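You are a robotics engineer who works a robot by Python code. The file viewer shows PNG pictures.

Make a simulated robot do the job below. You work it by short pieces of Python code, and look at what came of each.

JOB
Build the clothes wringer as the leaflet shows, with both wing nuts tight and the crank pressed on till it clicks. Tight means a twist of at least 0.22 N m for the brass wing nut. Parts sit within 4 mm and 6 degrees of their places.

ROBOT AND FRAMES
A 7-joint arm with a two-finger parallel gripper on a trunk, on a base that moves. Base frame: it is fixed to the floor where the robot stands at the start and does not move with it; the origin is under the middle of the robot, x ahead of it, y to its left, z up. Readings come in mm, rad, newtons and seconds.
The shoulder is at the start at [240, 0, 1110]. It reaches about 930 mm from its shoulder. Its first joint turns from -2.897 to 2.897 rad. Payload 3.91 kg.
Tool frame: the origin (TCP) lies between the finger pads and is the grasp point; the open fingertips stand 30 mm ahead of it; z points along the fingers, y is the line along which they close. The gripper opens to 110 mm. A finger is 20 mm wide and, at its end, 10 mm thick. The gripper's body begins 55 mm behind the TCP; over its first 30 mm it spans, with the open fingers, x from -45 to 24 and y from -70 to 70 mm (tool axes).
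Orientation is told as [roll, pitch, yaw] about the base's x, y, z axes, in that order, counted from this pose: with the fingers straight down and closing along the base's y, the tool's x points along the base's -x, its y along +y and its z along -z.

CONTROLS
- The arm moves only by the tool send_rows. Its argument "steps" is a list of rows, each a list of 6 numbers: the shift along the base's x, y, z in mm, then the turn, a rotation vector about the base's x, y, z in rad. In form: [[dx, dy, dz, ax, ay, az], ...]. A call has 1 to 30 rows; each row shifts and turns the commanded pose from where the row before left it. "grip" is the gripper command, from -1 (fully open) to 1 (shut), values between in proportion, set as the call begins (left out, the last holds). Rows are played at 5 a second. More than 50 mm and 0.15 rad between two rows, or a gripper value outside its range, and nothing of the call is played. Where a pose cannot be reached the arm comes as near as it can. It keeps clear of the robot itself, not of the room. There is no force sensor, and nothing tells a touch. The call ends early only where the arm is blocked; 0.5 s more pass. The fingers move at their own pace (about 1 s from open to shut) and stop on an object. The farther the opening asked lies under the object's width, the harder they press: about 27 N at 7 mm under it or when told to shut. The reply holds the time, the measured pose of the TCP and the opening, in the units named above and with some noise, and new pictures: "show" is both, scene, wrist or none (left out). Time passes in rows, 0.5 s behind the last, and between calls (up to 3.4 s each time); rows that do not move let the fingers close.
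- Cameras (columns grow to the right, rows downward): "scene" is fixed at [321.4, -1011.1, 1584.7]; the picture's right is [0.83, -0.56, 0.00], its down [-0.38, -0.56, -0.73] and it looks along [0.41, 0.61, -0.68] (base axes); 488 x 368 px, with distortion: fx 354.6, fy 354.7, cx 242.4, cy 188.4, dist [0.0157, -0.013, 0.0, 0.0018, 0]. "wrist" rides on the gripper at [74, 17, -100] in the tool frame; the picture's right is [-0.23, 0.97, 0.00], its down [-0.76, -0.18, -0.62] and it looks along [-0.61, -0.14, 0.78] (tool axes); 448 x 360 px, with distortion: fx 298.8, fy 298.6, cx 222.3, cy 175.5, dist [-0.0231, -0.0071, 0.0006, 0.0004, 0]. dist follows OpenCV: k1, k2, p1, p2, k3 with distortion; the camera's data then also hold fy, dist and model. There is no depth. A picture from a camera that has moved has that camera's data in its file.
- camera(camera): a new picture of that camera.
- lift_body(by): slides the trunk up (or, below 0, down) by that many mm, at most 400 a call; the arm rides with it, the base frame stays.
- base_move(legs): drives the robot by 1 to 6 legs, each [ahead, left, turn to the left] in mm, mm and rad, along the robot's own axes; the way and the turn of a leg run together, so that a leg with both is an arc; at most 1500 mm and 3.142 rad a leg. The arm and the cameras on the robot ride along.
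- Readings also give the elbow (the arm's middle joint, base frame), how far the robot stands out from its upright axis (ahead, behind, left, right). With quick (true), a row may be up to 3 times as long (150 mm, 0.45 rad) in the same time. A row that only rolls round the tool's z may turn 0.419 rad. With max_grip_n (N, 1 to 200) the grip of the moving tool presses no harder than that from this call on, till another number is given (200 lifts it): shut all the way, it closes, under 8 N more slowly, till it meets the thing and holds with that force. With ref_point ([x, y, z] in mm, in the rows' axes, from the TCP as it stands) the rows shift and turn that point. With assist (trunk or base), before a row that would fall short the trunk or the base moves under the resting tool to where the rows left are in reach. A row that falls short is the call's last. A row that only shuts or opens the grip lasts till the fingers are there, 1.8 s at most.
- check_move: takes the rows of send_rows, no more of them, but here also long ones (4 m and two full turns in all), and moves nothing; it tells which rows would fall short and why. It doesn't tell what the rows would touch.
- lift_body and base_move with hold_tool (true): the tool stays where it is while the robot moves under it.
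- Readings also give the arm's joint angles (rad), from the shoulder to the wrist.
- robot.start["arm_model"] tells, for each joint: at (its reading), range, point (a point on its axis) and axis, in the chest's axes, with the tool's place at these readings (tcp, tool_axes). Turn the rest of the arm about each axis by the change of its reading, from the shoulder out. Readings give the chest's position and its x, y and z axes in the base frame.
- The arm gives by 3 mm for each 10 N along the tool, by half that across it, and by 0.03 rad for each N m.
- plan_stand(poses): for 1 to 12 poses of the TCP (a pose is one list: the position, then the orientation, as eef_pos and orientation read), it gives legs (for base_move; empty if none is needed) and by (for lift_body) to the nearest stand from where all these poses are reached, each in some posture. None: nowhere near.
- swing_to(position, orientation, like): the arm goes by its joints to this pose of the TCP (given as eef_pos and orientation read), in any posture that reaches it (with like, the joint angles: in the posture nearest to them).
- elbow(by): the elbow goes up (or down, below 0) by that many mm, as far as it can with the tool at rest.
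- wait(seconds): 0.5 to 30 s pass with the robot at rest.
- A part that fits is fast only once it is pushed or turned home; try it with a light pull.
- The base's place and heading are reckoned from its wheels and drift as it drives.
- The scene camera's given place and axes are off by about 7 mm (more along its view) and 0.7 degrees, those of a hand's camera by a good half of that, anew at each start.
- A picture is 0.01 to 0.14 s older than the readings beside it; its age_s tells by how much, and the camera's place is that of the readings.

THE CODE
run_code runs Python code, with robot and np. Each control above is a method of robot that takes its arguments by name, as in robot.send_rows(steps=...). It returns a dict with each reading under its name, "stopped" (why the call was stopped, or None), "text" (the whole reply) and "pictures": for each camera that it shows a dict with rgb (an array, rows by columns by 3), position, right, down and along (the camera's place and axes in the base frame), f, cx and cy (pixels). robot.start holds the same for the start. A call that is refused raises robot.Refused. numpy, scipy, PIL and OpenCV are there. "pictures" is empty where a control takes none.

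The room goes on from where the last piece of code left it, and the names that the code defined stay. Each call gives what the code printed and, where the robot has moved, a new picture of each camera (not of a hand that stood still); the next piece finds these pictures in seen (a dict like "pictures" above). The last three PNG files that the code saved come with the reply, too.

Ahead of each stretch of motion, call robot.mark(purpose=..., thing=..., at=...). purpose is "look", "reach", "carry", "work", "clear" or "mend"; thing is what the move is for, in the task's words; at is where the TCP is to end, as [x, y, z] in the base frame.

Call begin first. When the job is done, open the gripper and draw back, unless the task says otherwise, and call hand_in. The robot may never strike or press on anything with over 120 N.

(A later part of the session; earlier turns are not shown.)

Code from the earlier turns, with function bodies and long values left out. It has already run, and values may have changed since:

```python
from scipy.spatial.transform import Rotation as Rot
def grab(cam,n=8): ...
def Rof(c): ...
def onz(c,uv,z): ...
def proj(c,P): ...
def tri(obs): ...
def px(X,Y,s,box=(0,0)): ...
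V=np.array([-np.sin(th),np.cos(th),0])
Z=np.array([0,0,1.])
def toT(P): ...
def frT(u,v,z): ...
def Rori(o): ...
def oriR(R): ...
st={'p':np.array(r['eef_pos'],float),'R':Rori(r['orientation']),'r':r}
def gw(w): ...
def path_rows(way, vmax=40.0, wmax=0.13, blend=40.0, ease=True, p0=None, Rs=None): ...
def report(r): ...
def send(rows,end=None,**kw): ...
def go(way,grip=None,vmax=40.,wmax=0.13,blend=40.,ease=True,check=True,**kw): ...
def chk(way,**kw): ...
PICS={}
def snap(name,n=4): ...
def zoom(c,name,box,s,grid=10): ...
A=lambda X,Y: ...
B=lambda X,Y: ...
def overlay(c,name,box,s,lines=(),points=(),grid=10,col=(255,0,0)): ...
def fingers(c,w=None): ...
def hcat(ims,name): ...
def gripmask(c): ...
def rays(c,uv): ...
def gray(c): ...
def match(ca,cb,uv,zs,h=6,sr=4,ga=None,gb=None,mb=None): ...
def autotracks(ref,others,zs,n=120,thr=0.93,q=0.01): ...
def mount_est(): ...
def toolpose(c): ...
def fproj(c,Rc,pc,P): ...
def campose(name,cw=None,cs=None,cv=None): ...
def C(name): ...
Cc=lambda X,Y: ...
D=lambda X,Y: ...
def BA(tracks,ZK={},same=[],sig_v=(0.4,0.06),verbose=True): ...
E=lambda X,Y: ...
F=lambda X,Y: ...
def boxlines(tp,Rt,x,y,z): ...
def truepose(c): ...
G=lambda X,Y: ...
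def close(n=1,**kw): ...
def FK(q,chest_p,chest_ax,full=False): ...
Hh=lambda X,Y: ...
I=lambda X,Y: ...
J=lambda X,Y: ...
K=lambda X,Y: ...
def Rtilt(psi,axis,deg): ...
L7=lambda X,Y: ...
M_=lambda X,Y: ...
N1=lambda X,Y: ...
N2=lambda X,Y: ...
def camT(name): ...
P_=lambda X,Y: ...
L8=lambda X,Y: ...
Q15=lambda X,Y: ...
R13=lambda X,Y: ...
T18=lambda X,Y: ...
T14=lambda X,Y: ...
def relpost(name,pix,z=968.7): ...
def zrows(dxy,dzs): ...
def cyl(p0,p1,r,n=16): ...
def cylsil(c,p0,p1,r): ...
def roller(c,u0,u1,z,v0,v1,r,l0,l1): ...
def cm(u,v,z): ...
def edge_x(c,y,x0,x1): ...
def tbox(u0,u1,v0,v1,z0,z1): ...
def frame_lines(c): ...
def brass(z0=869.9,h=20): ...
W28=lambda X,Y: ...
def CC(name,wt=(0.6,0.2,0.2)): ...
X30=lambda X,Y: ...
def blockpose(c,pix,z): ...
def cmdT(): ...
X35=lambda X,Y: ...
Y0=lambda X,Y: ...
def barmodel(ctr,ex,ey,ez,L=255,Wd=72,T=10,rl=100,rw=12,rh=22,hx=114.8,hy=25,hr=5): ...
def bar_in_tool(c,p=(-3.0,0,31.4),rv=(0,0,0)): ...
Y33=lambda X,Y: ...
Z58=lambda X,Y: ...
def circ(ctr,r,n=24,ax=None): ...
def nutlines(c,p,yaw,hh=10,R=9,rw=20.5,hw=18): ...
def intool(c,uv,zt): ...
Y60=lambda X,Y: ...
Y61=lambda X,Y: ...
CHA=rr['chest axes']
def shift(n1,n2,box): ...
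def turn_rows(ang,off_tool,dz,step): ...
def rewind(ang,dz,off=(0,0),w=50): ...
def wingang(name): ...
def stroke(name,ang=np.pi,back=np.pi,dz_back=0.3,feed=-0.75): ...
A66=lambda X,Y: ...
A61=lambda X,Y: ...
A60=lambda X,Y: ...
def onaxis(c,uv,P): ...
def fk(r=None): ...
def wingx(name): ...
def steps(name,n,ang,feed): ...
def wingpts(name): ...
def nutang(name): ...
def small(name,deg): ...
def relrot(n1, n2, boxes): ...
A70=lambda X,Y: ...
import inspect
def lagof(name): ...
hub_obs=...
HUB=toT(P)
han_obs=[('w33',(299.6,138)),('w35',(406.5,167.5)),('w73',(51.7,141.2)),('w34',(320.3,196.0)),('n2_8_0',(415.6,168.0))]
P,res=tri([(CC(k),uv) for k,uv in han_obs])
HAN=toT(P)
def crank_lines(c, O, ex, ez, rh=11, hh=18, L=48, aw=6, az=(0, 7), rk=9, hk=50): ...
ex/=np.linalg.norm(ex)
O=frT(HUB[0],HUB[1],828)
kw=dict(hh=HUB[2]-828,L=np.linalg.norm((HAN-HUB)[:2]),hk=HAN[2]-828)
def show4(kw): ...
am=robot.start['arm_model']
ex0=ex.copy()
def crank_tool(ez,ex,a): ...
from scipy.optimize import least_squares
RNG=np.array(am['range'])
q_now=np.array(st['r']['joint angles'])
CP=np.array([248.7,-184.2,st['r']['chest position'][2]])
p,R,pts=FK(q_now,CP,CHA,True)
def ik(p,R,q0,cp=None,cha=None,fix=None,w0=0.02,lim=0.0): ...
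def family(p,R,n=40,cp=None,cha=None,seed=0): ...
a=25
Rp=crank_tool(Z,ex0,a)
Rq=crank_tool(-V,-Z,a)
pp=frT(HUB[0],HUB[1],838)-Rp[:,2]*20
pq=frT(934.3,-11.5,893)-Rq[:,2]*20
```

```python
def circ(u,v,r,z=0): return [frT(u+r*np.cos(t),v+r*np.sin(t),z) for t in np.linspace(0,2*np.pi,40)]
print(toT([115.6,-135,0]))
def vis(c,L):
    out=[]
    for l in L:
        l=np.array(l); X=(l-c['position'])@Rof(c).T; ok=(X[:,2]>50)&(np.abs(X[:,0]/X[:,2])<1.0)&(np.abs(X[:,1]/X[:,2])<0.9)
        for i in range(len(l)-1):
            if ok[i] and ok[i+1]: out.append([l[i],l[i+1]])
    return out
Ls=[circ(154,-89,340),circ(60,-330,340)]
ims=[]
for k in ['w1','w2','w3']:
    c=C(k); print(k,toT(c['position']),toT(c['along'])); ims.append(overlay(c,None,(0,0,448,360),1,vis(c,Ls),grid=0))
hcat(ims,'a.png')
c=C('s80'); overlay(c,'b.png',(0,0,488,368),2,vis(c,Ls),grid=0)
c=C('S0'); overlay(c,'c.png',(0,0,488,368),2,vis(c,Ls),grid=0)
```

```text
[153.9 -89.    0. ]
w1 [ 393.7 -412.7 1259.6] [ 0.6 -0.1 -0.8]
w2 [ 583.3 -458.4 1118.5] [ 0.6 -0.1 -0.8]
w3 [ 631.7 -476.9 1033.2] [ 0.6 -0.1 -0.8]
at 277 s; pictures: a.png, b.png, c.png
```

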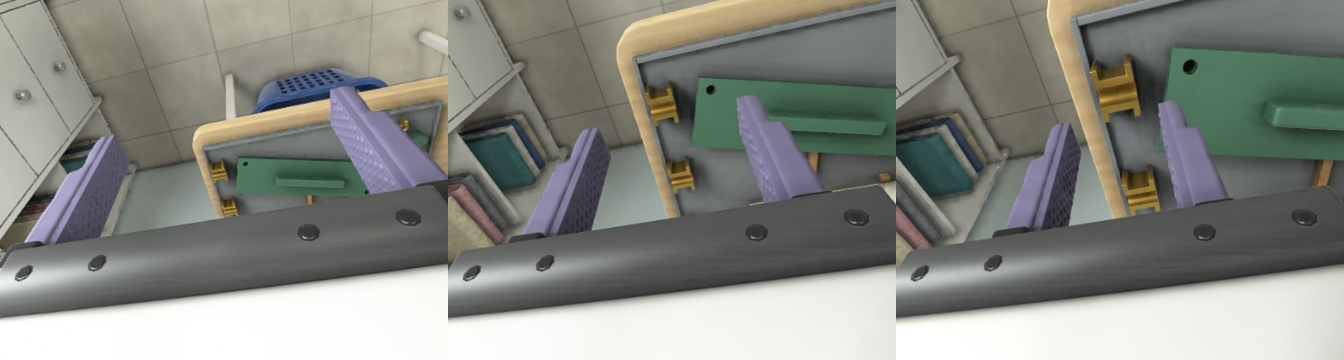

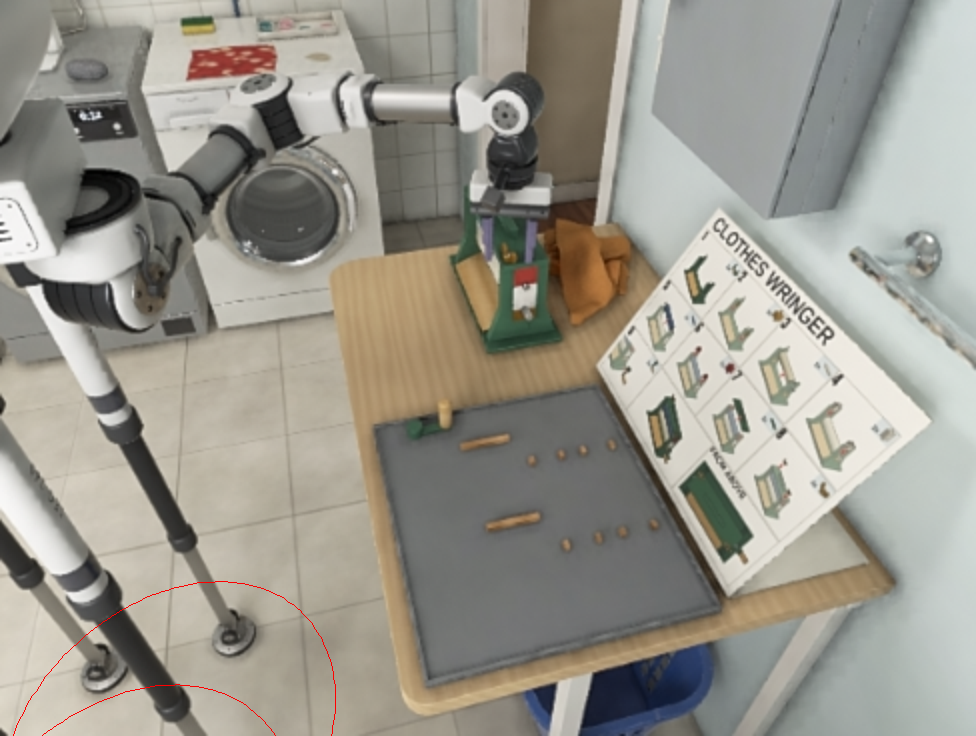

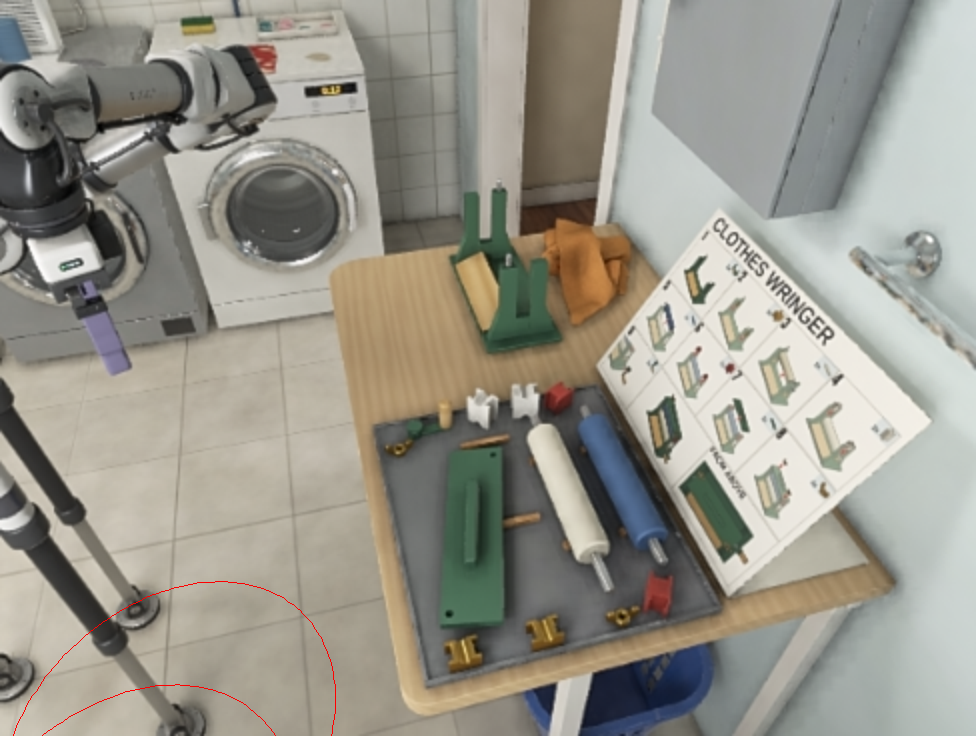

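```python
c=C('w1')
for uv in [(100,103),(45,0),(130,167),(75,50),(447,0),(224,0),(120,0),(230,75),(425,35)]: print(uv,toT(onz(c,uv,0)).round())
c=C('s80')
for uv in [(117,320),(51,337)]: print('foot now',toT(onz(c,uv,10)).round())
c=C('S0')
for uv in [(68,306),(90,362),(5,340)]: print('foot start',onz(c,uv,10).round())
c=C('s80')
for uv in [(170,132),(210,355),(445,292)]: print('table',toT(onz(c,uv,825)).round())
zoom(PICS['w1'],'a.png',(0,0,448,260),3)
# pictures that look back toward the robot side floor
for k in PICS:
    if k[0] in 'sS': continue
    try: c=CC(k)
    except: continue
    P=frT(100,-600,0); X=(P-c['position'])@Rof(c).T
    if X[2]>0 and abs(X[0]/X[2])<0.75 and -0.58<X[1]/X[2]<0.15: print(k,proj(c,P)[0].round(),end='; ')
```

```text
(100, 103) [  837. -1094.     0.]
(45, 0) [  407. -1100.     0.]
(130, 167) [ 1208. -1113.     0.]
(75, 50) [  599. -1083.     0.]
(447, 0) [749. 363.   0.]
(224, 0) [ 568. -451.    0.]
(120, 0) [ 477. -826.    0.]
(230, 75) [ 849. -490.    0.]
(425, 35) [864. 300.   0.]
foot now [281.  63.  10.]
foot now [-5. 58. 10.]
foot start [118. 167.  10.]
foot start [ 125. -150.   10.]
foot start [-159.  158.   10.]
table [668. 306. 825.]
table [ 653. -537.  825.]
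table [1222. -538.  825.]
w15 [282. 179.]; w16 [286. 187.]; w17 [285. 183.]; w28 [400. 134.]; w29 [407. 141.]; w35 [394. 147.]; w36 [397. 150.]; w37 [405. 159.]; w42 [265. 202.]; w43 [268. 210.]; w47 [100. 161.]; w48 [ 90. 165.]; w49 [393. 148.]; w50 [396. 153.]; w51 [393. 148.]; w58 [361. 126.]; w59 [349. 144.]; w60 [346. 140.]; w66 [364. 198.]; w67 [364. 197.]; n1_3a [365. 196.]; n1_5_0 [364. 196.]; n1_6_0 [364. 196.]; n1_7_0 [364. 197.]; n1_8_0 [363. 197.]; w70 [289. 178.]; w71 [295. 183.]; w72 [294. 179.]; n2_6a [390. 150.]; n2_7_0 [391. 149.]; n2_8_0 [390. 149.];
at 277 s; pictures: a.png
```

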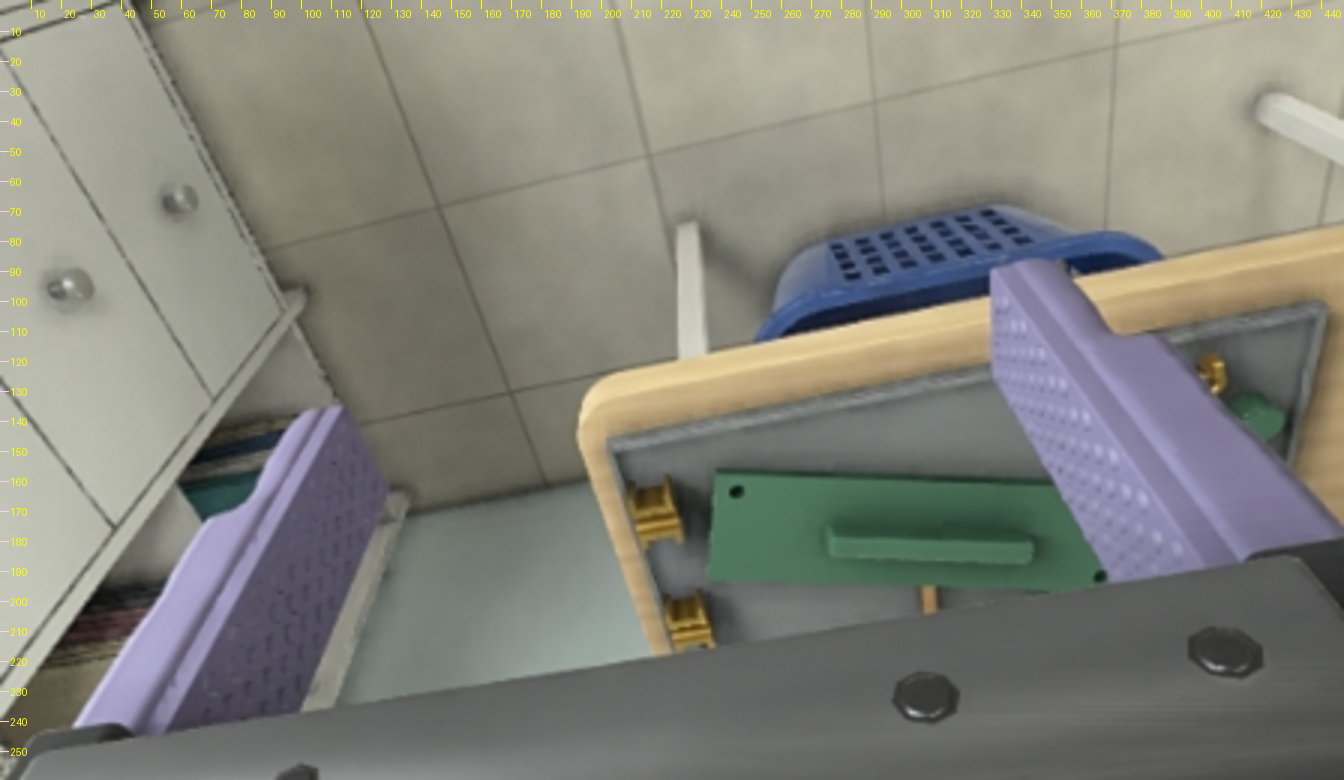

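```python
ims=[]
Ls=[circ(154,-89,250),circ(100,-370,340)]
for k in ['w15','w70','w42','w47']:
    c=CC(k); ims.append(overlay(c,None,(0,0,448,260),2,vis(c,Ls),grid=0))
hcat(ims[:2],'a.png'); hcat(ims[2:],'b.png')
def stand(du,dv,dth=0,dz=0):
    B=np.array([115.6,-135,0]); Rz=Rot.from_rotvec([0,0,np.radians(dth)]).as_matrix()
    cp=B+frT(du,dv,dz)+Rz@(CP-B); cha=(Rz@np.array(CHA).T).T
    return cp,cha
def ikm(p,R,q0,cp,cha):
    # solution near q0 pushed away from limits
    def f(q):
        pp,RR=FK(q,cp,cha); mid=RNG.mean(1); h=(RNG[:,1]-RNG[:,0])/2
        return np.array([*(pp-p),*(200*Rot.from_matrix(RR@R.T).as_rotvec()),*(0.3*(q-q0)),*(0.5*((q-mid)/h)**5)])
    s=least_squares(f,np.clip(q0,RNG[:,0]+1e-3,RNG[:,1]-1e-3),bounds=(RNG[:,0],RNG[:,1])); return s.x,float(np.linalg.norm(s.fun[:6]))
def follow(way,q,cp,cha,n=6,verbose=False):
    p0,R0=FK(q,cp,cha); out=[]
    for p1,R1 in way:
        rv=Rot.from_matrix(R1@R0.T).as_rotvec(); worst=0
        for t in np.linspace(0,1,n+1)[1:]:
            q,e=ikm(p0+t*(p1-p0),Rot.from_rotvec(t*rv).as_matrix()@R0,q,cp,cha); worst=max(worst,e)
        out.append((q.copy(),worst)); p0,R0=p1,R1
    return out
for du,dv in [(-100,-150),(-100,-250),(-60,-300),(0,-300),(0,-380),(-150,-300)]:
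    cp,cha=stand(du,dv); q=q_now.copy()
    o=follow([(pp+Z*80,Rp),(pp,Rp),(pp+Z*60,Rp),(pq-40*V,Rq),(pq,Rq)],q,cp,cha,5)
    print(du,dv)
    for i in (1,4): print('   ',np.round(o[i][0],2).tolist(),round(o[i][1],1),'elbow',toT(FK(o[i][0],cp,cha,True)[2][3]).round())
```

```text
-100 -150
    [-1.41, 1.55, 1.77, 2.34, 2.12, 1.22, 2.05] 0.0 elbow [ 391.  107. 1094.]
    [-0.48, 2.0, 2.57, 1.67, 2.11, 1.44, 3.0] 153.1 elbow [ 607. -104. 1233.]
-100 -250
    [-1.6, 1.59, 1.78, 2.22, 1.99, 1.07, 2.35] 0.0 elbow [ 321.   19. 1109.]
    [-0.66, 1.99, 2.57, 1.64, 2.31, 1.32, 3.0] 163.8 elbow [ 578. -149. 1227.]
-60 -300
    [-1.77, 1.64, 1.81, 2.24, 1.93, 0.98, 2.5] 0.0 elbow [ 300.  -32. 1126.]
    [-0.78, 2.01, 2.57, 1.71, 2.38, 1.3, 3.0] 158.1 elbow [ 592. -169. 1235.]
0 -300
    [-1.95, 1.67, 1.83, 2.38, 1.94, 0.94, 2.54] 0.0 elbow [ 298.  -45. 1137.]
    [-0.83, 2.06, 2.57, 1.86, 2.33, 1.37, 3.0] 140.8 elbow [ 636. -163. 1254.]
0 -380
    [-1.99, 1.71, 1.84, 2.19, 1.75, 0.85, 2.83] 0.0 elbow [ 283. -131. 1151.]
    [-0.98, 2.03, 2.57, 1.77, 2.53, 1.22, 3.0] 153.9 elbow [ 601. -206. 1244.]
-150 -300
    [-1.53, 1.61, 1.78, 2.0, 1.87, 1.0, 2.52] 0.0 elbow [ 297.  -34. 1118.]
    [-0.72, 1.91, 2.57, 1.46, 2.49, 1.15, 3.0] 184.5 elbow [ 523. -178. 1201.]
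at 277 s; pictures: a.png, b.png
```

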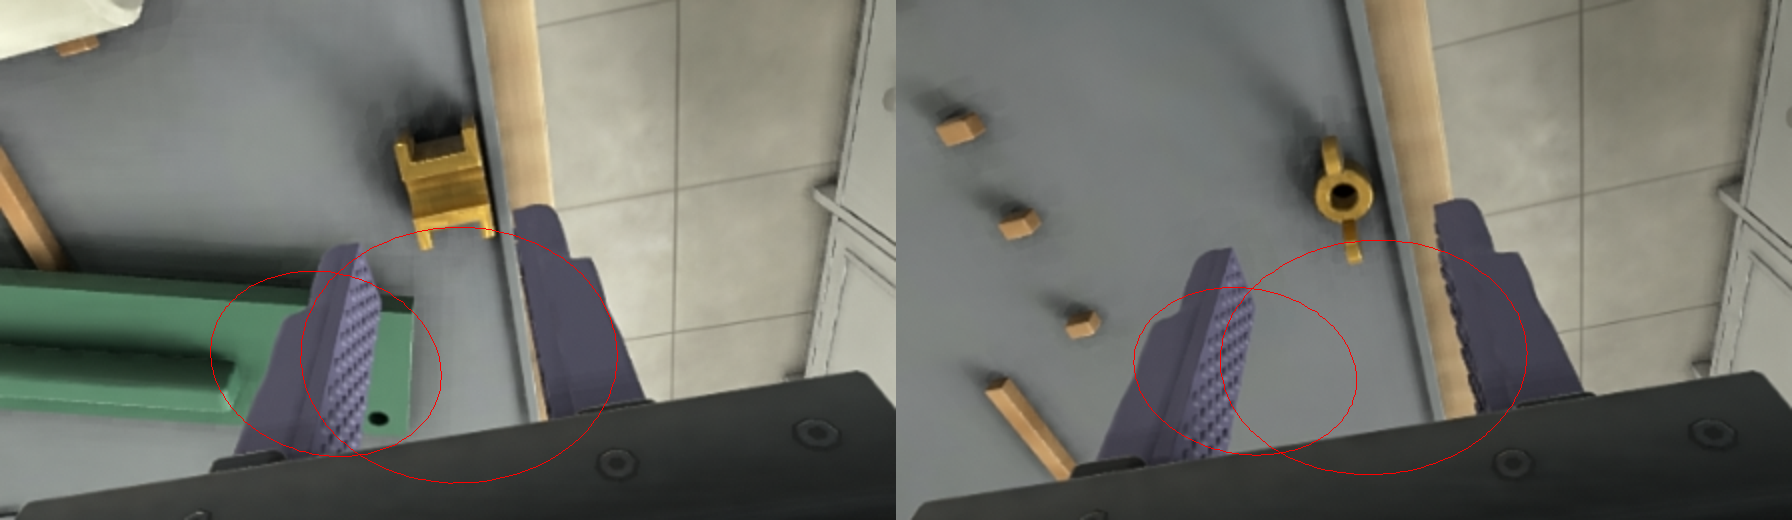

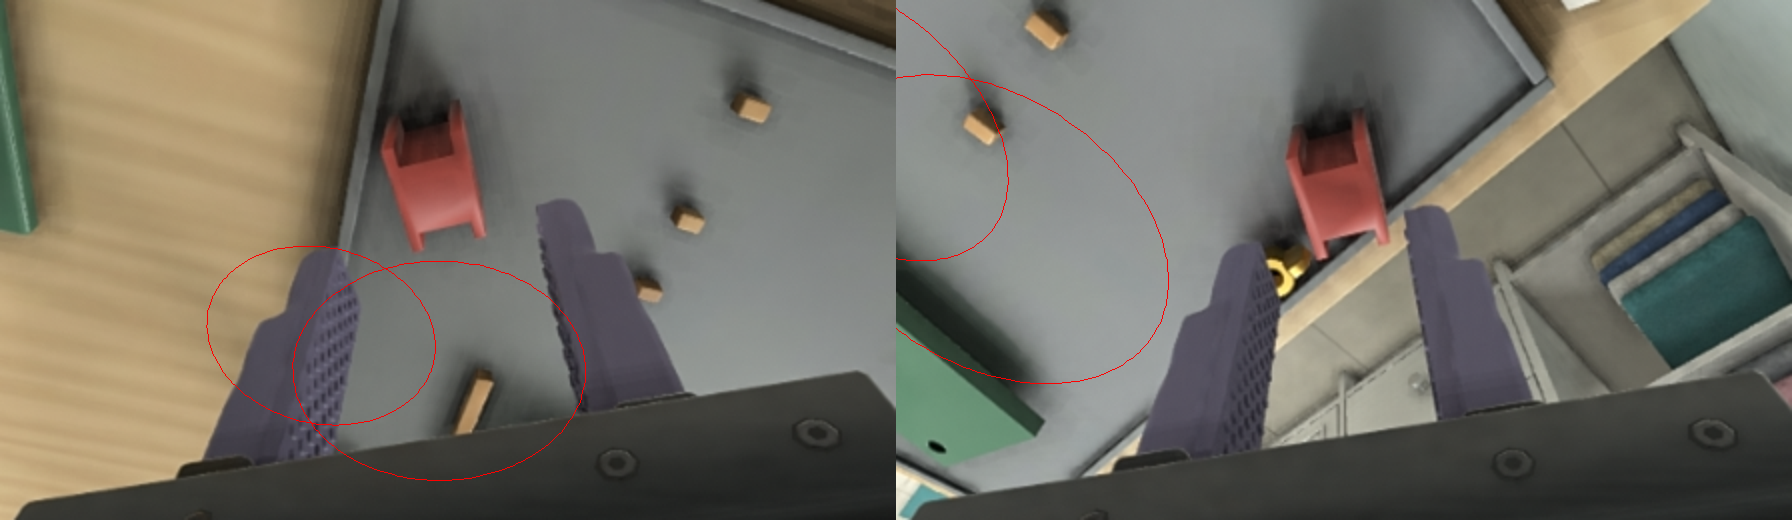

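```python
def crank_tool2(ez,ex,a):
    a=np.radians(a); zt=-ez*np.cos(a)+ex*np.sin(a); xt=ex*np.cos(a)+ez*np.sin(a); yt=np.cross(zt,xt); return np.stack([xt,yt,zt],1)
for a in (30,35):
    Rp=crank_tool2(Z,ex0,a); Rq=crank_tool2(-V,-Z,a)
    pp=frT(HUB[0],HUB[1],838)-Rp[:,2]*22; pq=frT(934.3,-11.5,893)-Rq[:,2]*22
    for du,dv in [(-100,-150),(-60,-250),(0,-300),(-60,-320),(0,-380)]:
        cp,cha=stand(du,dv); q=q_now.copy()
        o=follow([(pp+Z*80,Rp),(pp,Rp),(pp+Z*60,Rp),(pq-40*V,Rq),(pq,Rq)],q,cp,cha,5)
        print(a,du,dv)
        for i in (1,4): print('   ',np.round(o[i][0],2).tolist(),round(max(x[1] for x in o),1),'elbow',toT(FK(o[i][0],cp,cha,True)[2][3]).round())
```

```text
30 -100 -150
    [-1.46, 1.49, 1.78, 2.39, 2.25, 1.23, -1.11] 0.0 elbow [ 374.  109. 1072.]
    [-0.54, 1.71, 2.12, 1.12, 2.08, 1.72, 0.97] 0.0 elbow [ 621.  -87. 1141.]
30 -60 -250
    [-1.8, 1.41, 1.75, 2.38, 2.15, 1.15, -0.73] 0.0 elbow [ 292.   12. 1047.]
    [-0.78, 1.72, 2.08, 1.27, 2.18, 1.66, 1.01] 0.0 elbow [ 614. -114. 1147.]
30 0 -300
    [-2.07, 1.4, 1.76, 2.42, 2.06, 1.11, -0.48] 0.0 elbow [ 260.  -64. 1040.]
    [-0.98, 1.76, 2.07, 1.48, 2.24, 1.64, 0.97] 0.0 elbow [ 621. -114. 1161.]
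30 -60 -320
    [-1.89, 1.39, 1.71, 2.24, 2.03, 1.11, -0.48] 0.0 elbow [ 260.  -65. 1039.]
    [-0.85, 1.68, 2.05, 1.16, 2.26, 1.56, 1.12] 0.0 elbow [ 598. -164. 1133.]
30 0 -380
    [-2.11, 1.37, 1.69, 2.23, 1.91, 1.08, -0.2] 0.0 elbow [ 246. -152. 1033.]
    [-1.06, 1.71, 2.04, 1.34, 2.32, 1.52, 1.11] 0.0 elbow [ 601. -176. 1144.]
35 -100 -150
    [-1.5, 1.45, 1.82, 2.43, 2.39, 1.21, -1.14] 0.0 elbow [ 359.  110. 1057.]
    [-0.57, 1.72, 2.08, 1.13, 2.03, 1.7, 1.0] 0.0 elbow [ 616.  -77. 1145.]
35 -60 -250
    [-1.86, 1.35, 1.78, 2.41, 2.25, 1.11, -0.71] 0.0 elbow [ 271.    4. 1024.]
    [-0.81, 1.72, 2.03, 1.27, 2.14, 1.63, 1.05] 0.0 elbow [ 608. -106. 1149.]
35 0 -300
    [-2.14, 1.34, 1.79, 2.45, 2.13, 1.05, -0.45] 0.0 elbow [ 240.  -78. 1021.]
    [-1.02, 1.76, 2.01, 1.48, 2.19, 1.62, 1.02] 0.0 elbow [ 612. -107. 1161.]
35 -60 -320
    [-1.95, 1.33, 1.72, 2.28, 2.11, 1.05, -0.46] 0.0 elbow [ 241.  -75. 1019.]
    [-0.88, 1.68, 2.0, 1.16, 2.21, 1.54, 1.17] 0.0 elbow [ 592. -158. 1134.]
35 0 -380
    [-2.17, 1.32, 1.71, 2.25, 1.95, 1.02, -0.17] 0.0 elbow [ 230. -165. 1014.]
    [-1.08, 1.71, 1.99, 1.33, 2.27, 1.5, 1.17] 0.0 elbow [ 594. -171. 1144.]
at 277 s; pictures: none, as the robot has not moved
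```

```python
c0=cmdT()
robot.mark(purpose='clear',thing='second wing nut',at=[float(x) for x in frT(c0[0],c0[1],1072)])
go([((c0[0],c0[1],1072),None)],vmax=25)
c=snap('w80',4)
robot.mark(purpose='reach',thing='crank',at=[float(x) for x in frT(c0[0]-110,c0[1]-230,1072)])
p_before=np.array(st['r']['eef_pos']); r_before=st['r']
r=robot.base_move(legs=[[-110,-230,0]]); print(r['text'])
```

```text
t 278.4 TCP(T) [ 908.7   19.7 1073.6] err(T) [-1.8  1.7  1.6] roterr [0.23, -0.03, -0.31] w 49.8 stop None q [-1.058, 1.824, 1.381, 1.606, 1.309, 1.749, 1.326] elbow [ 597.6  193.5 1209.5]
t: 280.9
eef_pos: [682.1, -457.5, 1072.7]
orientation: [0.002, -0.003, 0.875]
width: 49.8
joint angles: [-1.058, 1.824, 1.381, 1.606, 1.309, 1.749, 1.326]
elbow: [443.7, -191.6, 1209.6]
trunk travel left (down, up): [-625.0, 57.0]
robot x, y, heading: [-64.0, -314.1, -0.343]
stands out: [812.0, 340.0, 356.0, 340.0]
chest position: [67.7, -358.9, 1109.7]
chest axes: [[0.9415, -0.3371, 0.0], [0.3371, 0.9415, -0.0005], [0.0002, 0.0005, 1.0]]
at 281 s; pictures: scene, wrist
```

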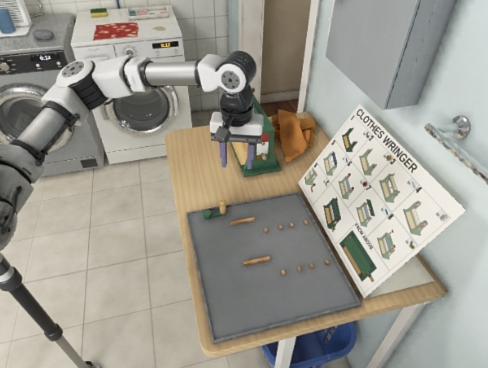

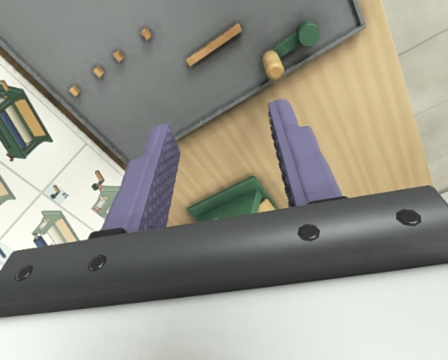

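```python
print(list(r.keys()))
b0=np.array(r_before['robot x, y, heading']); b1=np.array(r['robot x, y, heading'])
Rz=Rot.from_rotvec([0,0,b1[2]-b0[2]]).as_matrix()
mv=lambda P:Rz@(np.array(P)-np.array([b0[0],b0[1],0]))+np.array([b1[0],b1[1],0])
st['p']=mv(st['p']); st['R']=Rz@st['R']; st['r']=r; report(r)
CP=mv(CP); CHA=(Rz@np.array(CHA).T).T; print(CP,r['chest position'])
def fk(r=None):
    r=st['r'] if r is None else r
    p,R=FK(r['joint angles'],np.array([CP[0],CP[1],r['chest position'][2]]),CHA); e=toT(p-st['p']); print('FK',toT(p),'minus cmd',e,'rot',np.round(toT(np.degrees(Rot.from_matrix(R@st['R'].T).as_rotvec())),2).tolist(),'trunk',r['trunk travel left (down, up)']); return p,R
fk()
snap('w81',6); c=CC('w81'); truepose(PICS['w81'])
overlay(c,'a.png',(170,0,370,110),6,crank_lines(c,O,ex0,Z,**kw))
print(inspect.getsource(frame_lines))
overlay(c,'b.png',(150,150,330,240),6,frame_lines())
c=CC('w80'); overlay(c,'c.png',(100,0,340,220),4,frame_lines())
```

```text
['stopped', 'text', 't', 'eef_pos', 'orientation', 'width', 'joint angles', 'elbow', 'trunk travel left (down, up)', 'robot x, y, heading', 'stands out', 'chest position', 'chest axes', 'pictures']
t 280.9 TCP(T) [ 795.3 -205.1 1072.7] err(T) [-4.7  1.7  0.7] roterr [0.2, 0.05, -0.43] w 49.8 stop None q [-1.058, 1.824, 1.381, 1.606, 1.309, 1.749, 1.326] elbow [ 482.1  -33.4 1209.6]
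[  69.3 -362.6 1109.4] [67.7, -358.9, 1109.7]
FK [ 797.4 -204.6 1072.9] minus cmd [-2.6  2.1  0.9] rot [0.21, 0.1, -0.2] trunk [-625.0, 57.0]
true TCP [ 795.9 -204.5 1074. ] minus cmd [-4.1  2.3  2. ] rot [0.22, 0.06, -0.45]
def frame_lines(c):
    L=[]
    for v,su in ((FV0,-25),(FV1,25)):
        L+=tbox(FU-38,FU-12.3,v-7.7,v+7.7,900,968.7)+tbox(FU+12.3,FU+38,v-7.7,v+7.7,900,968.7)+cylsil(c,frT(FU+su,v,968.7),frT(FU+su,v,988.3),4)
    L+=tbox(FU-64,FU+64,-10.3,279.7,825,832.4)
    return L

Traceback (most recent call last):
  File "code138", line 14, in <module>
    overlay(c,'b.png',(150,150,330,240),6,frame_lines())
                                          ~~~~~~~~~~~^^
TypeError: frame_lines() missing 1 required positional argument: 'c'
at 281 s; pictures: a.png
```

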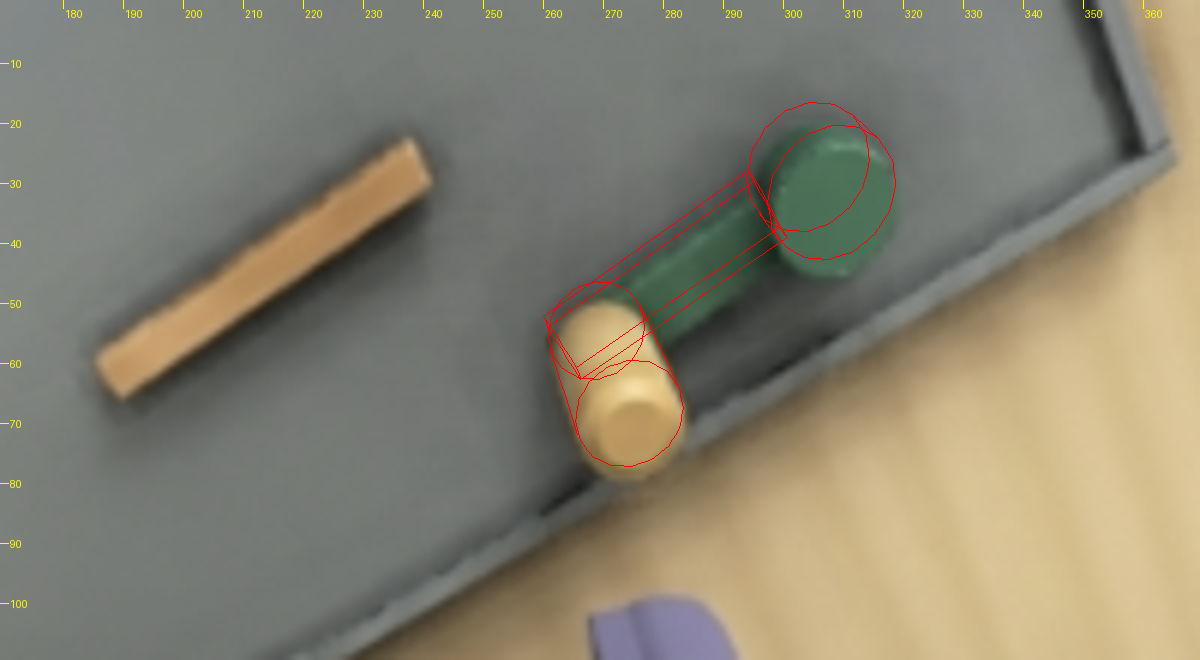

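```python
st['p']=frT(797.5,-206.6,1072.0); st['R']=Rot.from_rotvec([0,0,np.radians(-0.13)]).as_matrix()@st['R']
CP=np.array([68.2,-360.5,1109.4]); CHA=(Rot.from_rotvec([0,0,np.radians(-0.13)]).as_matrix()@np.array(CHA).T).T
PICS['w81']['cmd_p']=st['p'].copy(); PICS['w81']['cmd_R']=st['R'].copy(); fk()
c=CC('w81')
h=toT(onz(c,px(836,207,6,(170,0)),HUB[2])); k=toT(onz(c,px(635,427,6,(170,0)),HAN[2])); print(h,h-HUB,k,k-HAN)
overlay(c,'b.png',(150,150,330,240),6,frame_lines(c))
c=CC('w80'); overlay(c,'c.png',(100,0,340,220),4,frame_lines(c))
```

```text
FK [ 795.9 -204.4 1072.9] minus cmd [-1.6  2.2  0.9] rot [0.21, 0.1, -0.2] trunk [-625.0, 57.0]
[ 720.1 -155.3  846.6] [-1.3  2.5  0. ] [ 765.6 -153.   879.9] [-1.3  2.5 -0. ]
at 281 s; pictures: b.png, c.png
```

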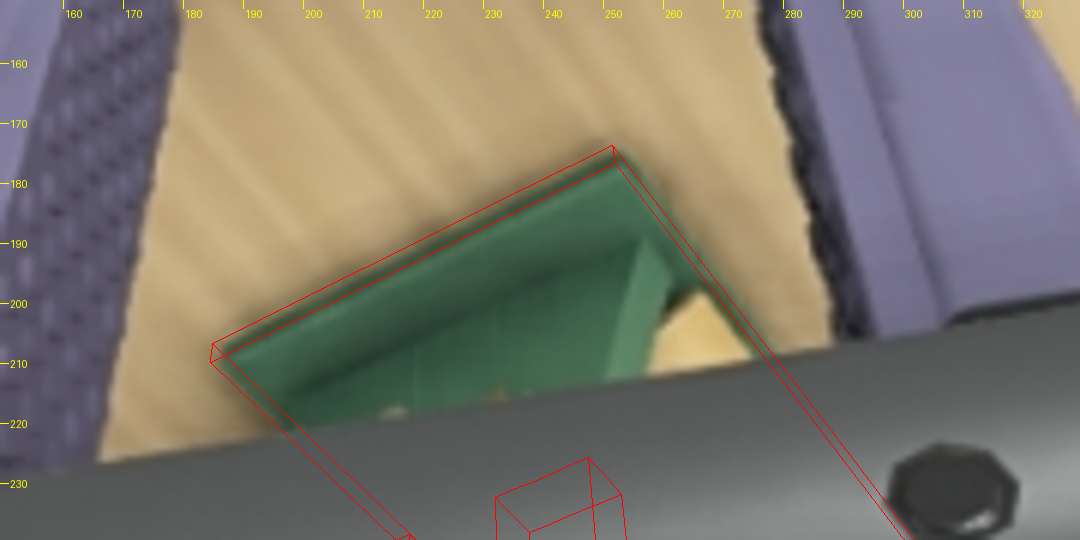

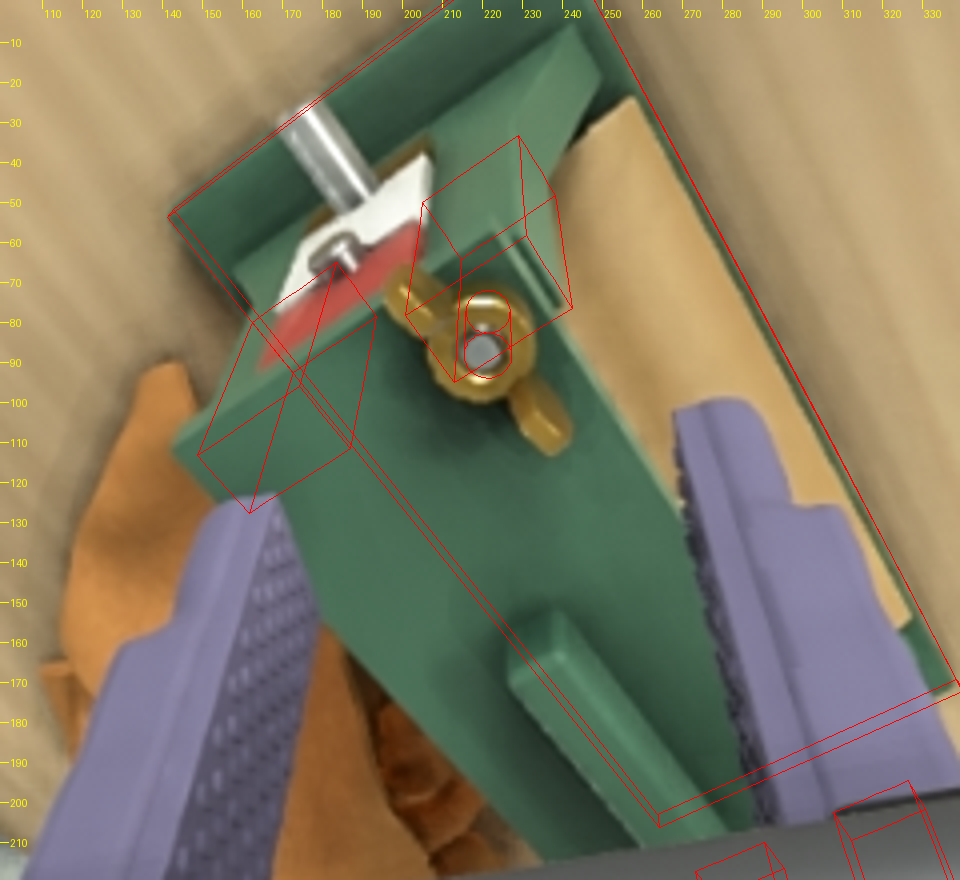

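```python
c=CC('w81')
for X,Y in [(840,333),(860,355),(1130,152),(1160,170)]: print(toT(onz(c,px(X,Y,6,(170,0)),831.5)))
D=np.array([-1.3,2.5,0]); HUB2=HUB+D; HAN2=HAN+D
A_=33
Rp=crank_tool2(Z,ex0,A_); Rq=crank_tool2(-V,-Z,A_)
def grasp_tcp(hub):
    Acorner=frT(hub[0],hub[1],830.5)-ex0*4.5
    return Acorner+Rp[:,0]*10-Rp[:,2]*30
pp=grasp_tcp(HUB2); print('grasp',toT(pp))
O_tool=Rp.T@(frT(HUB2[0],HUB2[1],828)-pp); print('bore face centre in tool',O_tool)
pq=frT(933.5,-14.5,893)-Rq@O_tool; print('touch pose',toT(pq))
pre=pp-Rp[:,2]*55
way=[(cm(*toT(pre)),Rp),(cm(*toT(pp)),None),(cm(*toT(pp+Z*50)),None),(cm(*toT(pq-V*40+Z*25)),Rq),(cm(*toT(pq+V*15)),None)]
p0,R0=st['p'],st['R']; rows=[]
for p,R in way:
    p=frT(*p); R=R0 if R is None else R
    rows.append([float(x) for x in np.concatenate([p-p0,Rot.from_matrix(R@R0.T).as_rotvec()])]); p0,R0=p,R
print(robot.check_move(steps=rows)['text'])
o=follow([(frT(*p),R) for p,R in zip([w[0] for w in way],[Rp,Rp,Rp,Rq,Rq])],np.array(st['r']['joint angles']),CP,CHA,6)
for q,e in o: print(np.round(q,2).tolist(),round(e,1),toT(FK(q,CP,CHA,True)[2][3]).round())
```

```text
[ 727.1 -128.8  831.5]
[ 725.5 -122.9  831.5]
[ 670.5 -130.1  831.5]
[ 666.9 -124.2  831.5]
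grasp [ 707.7 -156.   861.1]
bore face centre in tool [-7.6 -0.  34.5]
touch pose [933.5 -47.6 905.5]
every row is in reach
[-1.72, 1.39, 1.61, 2.41, 2.12, 1.26, -0.78] 0.0 [ 268.   38. 1044.]
[-1.64, 1.41, 1.74, 2.3, 2.22, 1.13, -0.83] 0.0 [ 296.   38. 1047.]
[-1.63, 1.49, 1.62, 2.33, 2.08, 1.17, -0.83] 0.0 [ 299.   42. 1079.]
[-0.55, 1.73, 2.08, 1.06, 2.05, 1.69, 1.06] 0.0 [ 606. -157. 1151.]
[-0.62, 1.66, 2.04, 0.99, 2.16, 1.62, 1.13] 0.0 [ 596. -136. 1124.]
at 281 s; pictures: scene, wrist
```

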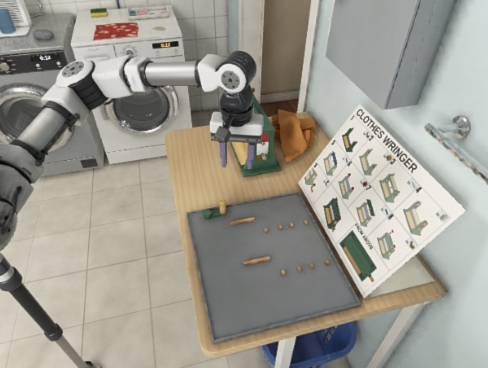

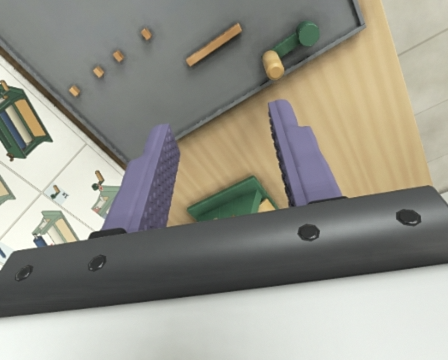

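```python
pp=pp+Z*0.7
robot.mark(purpose='reach',thing='crank',at=[float(x) for x in pp])
go([(cm(*toT(pp+Z*42)),Rp)],grip=gw(31),vmax=35,wmax=0.145)
snap('w82',6); c=CC('w82'); truepose(PICS['w82']); fk()
O2=frT(HUB2[0],HUB2[1],828)
overlay(c,'a.png',(140,0,320,230),4,crank_lines(c,O2,ex0,Z,**kw)+fingers(c))
s=grab('scene',4); s.pop('all'); PICS['s82']=s; zoom(s,'b.png',(120,120,280,260),6)
```

```text
t 284.9 TCP(T) [ 707.5 -155.   904.3] err(T) [-1.1  1.6  2.1] roterr [-66.61, 46.14, 34.75] w 30.7 stop None q [-1.641, 1.459, 1.623, 2.323, 2.093, 1.19, -0.806] elbow [ 294.    40.5 1065.4]
true TCP [ 707.2 -155.5  904.2] minus cmd [-1.4  1.1  2. ] rot [0.08, 0.05, -0.27]
FK [ 708.  -155.   904.7] minus cmd [-0.6  1.7  2.5] rot [0.04, -0.03, -0.26] trunk [-625.0, 57.0]
at 285 s; pictures: scene, wrist, a.png, b.png
```

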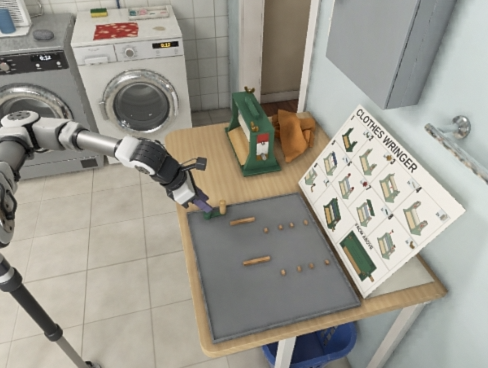

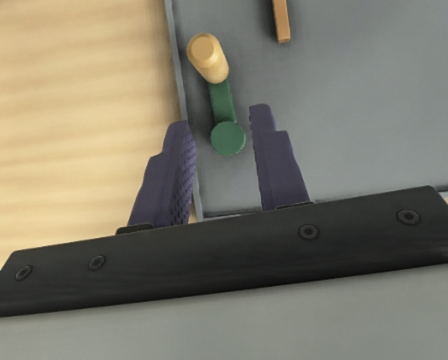

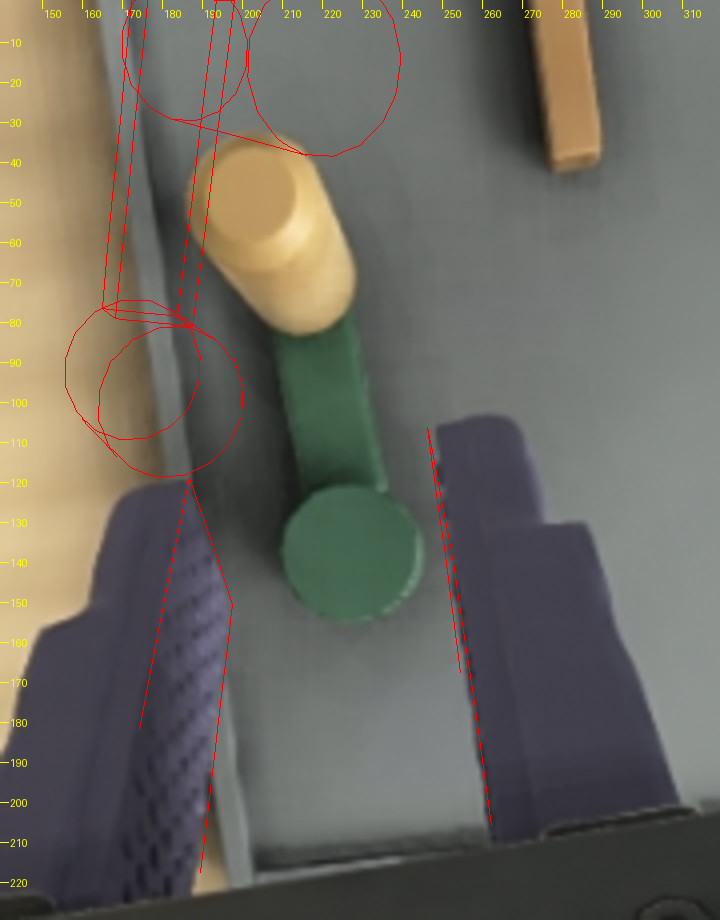

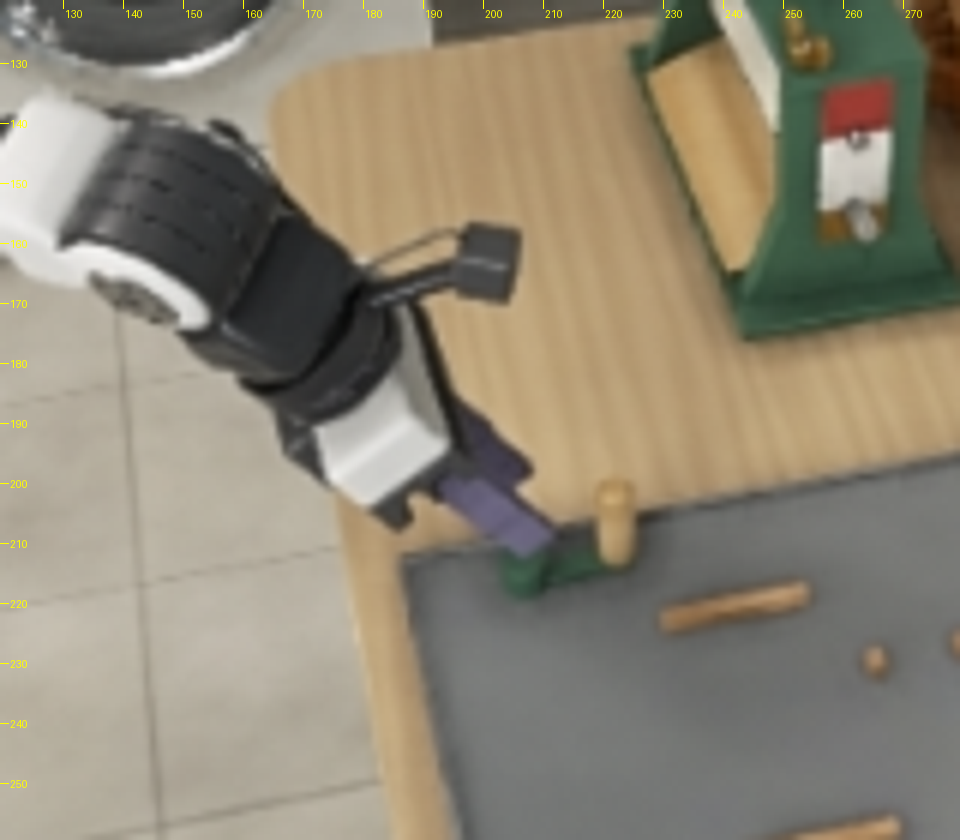

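```python
o=st['r']['orientation']; print(o)
Rtrue=toolpose(PICS['w82'])[1]; R0_=np.diag([-1.,1,-1])
for nm in ['xyz','XYZ','zyx','ZYX']:
    oo=o if nm[0] in 'xX' else o[::-1]
    print(nm,np.degrees(Rot.from_matrix(Rot.from_euler(nm,oo).as_matrix()@R0_@Rtrue.T).as_rotvec()).round(2))
print('rotvec',np.degrees(Rot.from_matrix(Rot.from_rotvec(o).as_matrix()@R0_@Rtrue.T).as_rotvec()).round(2))
```

```text
[-0.002, 0.576, 2.848]
xyz [-0.  -0.1 -0. ]
XYZ [ 9.3 64.5 -2.9]
zyx [ 9.3 64.5 -2.9]
ZYX [-0.  -0.1 -0. ]
rotvec [-13.3  34.4  -3.6]
at 285 s; pictures: none, as the robot has not moved
```

```python
R0=np.diag([-1.,1,-1])
PICS['w82']['Rt']=Rori(st['r']['orientation']); report(st['r'])
c=CC('w82')
overlay(c,'a.png',(170,20,280,170),7,crank_lines(c,O2,ex0,Z,**kw)+fingers(c))
h=toT(onz(c,px(350,553,4,(140,0)),HUB[2])); k_=toT(onz(c,px(250,193,4,(140,0)),HAN[2])); print(h,k_,np.degrees(np.arctan2(*(k_-h)[1::-1])),np.linalg.norm((k_-h)[:2]))
```

```text
t 284.9 TCP(T) [ 707.5 -155.   904.3] err(T) [-1.1  1.6  2.1] roterr [0.1, 0.0, -0.3] w 30.7 stop None q [-1.641, 1.459, 1.623, 2.323, 2.093, 1.19, -0.806] elbow [ 294.    40.5 1065.4]
[ 720.1 -154.1  846.6] [ 766.2 -151.4  879.9] 3.371384757855728 46.09713965756175
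at 285 s; pictures: a.png
```

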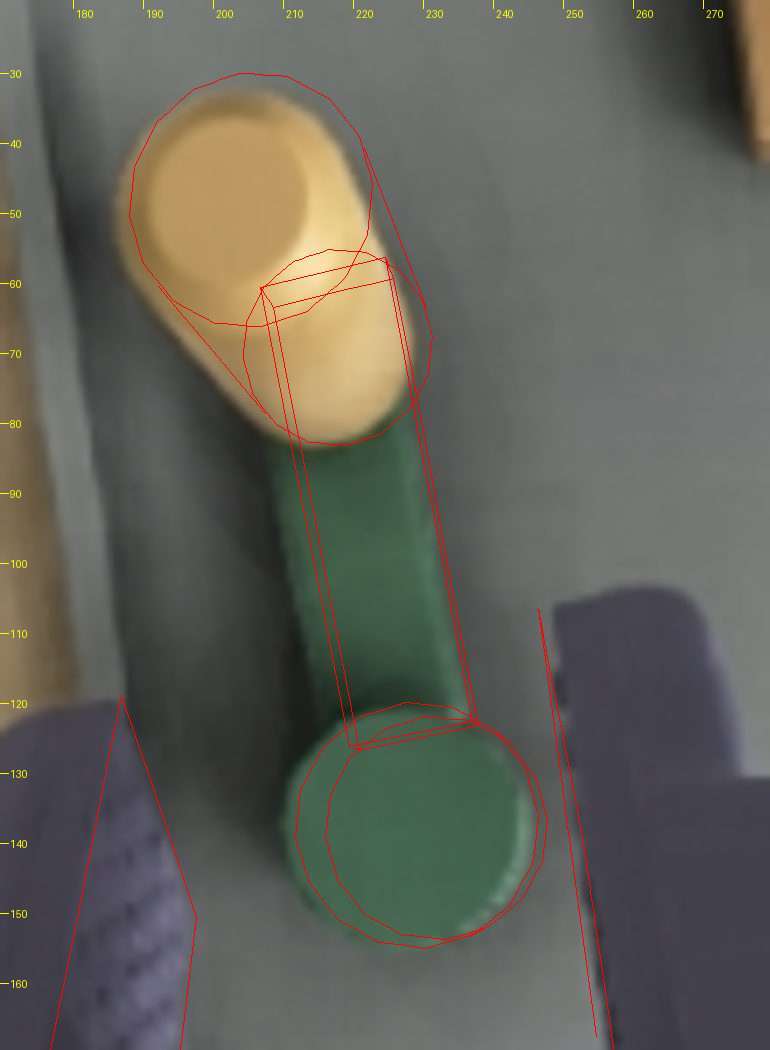

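```python
print(toT(c['tcp']))
HUB2=h.copy(); O2=frT(h[0],h[1],828)
send(zrows((0.2,1.2),[-8,-14,-13,-7.3]))
snap('w83',6); c=CC('w83'); truepose(PICS['w83']); fk()
overlay(c,'a.png',(160,0,290,200),5,crank_lines(c,O2,ex0,Z,**kw)+fingers(c))
zoom(c,'b.png',(160,70,290,200),7)
s=grab('scene',4); s.pop('all'); PICS['s83']=s; zoom(s,'c.png',(170,180,240,240),12)
```

```text
[ 707.5 -155.7  904. ]
t 286.2 TCP(T) [ 708.  -154.2  861.9] err(T) [-0.8  1.2  2. ] roterr [0.1, 0.0, -0.3] w 30.7 stop None q [-1.648, 1.4, 1.726, 2.299, 2.206, 1.148, -0.803] elbow [ 293.1   36.4 1041.7]
true TCP [ 708.  -153.3  861.7] minus cmd [-0.8  2.1  1.8] rot [0.07, 0.04, -0.26]
FK [ 708.6 -153.4  862.2] minus cmd [-0.2  2.   2.3] rot [0.15, -0.02, -0.3] trunk [-625.0, 57.0]
at 286 s; pictures: scene, wrist, a.png, b.png, c.png
```

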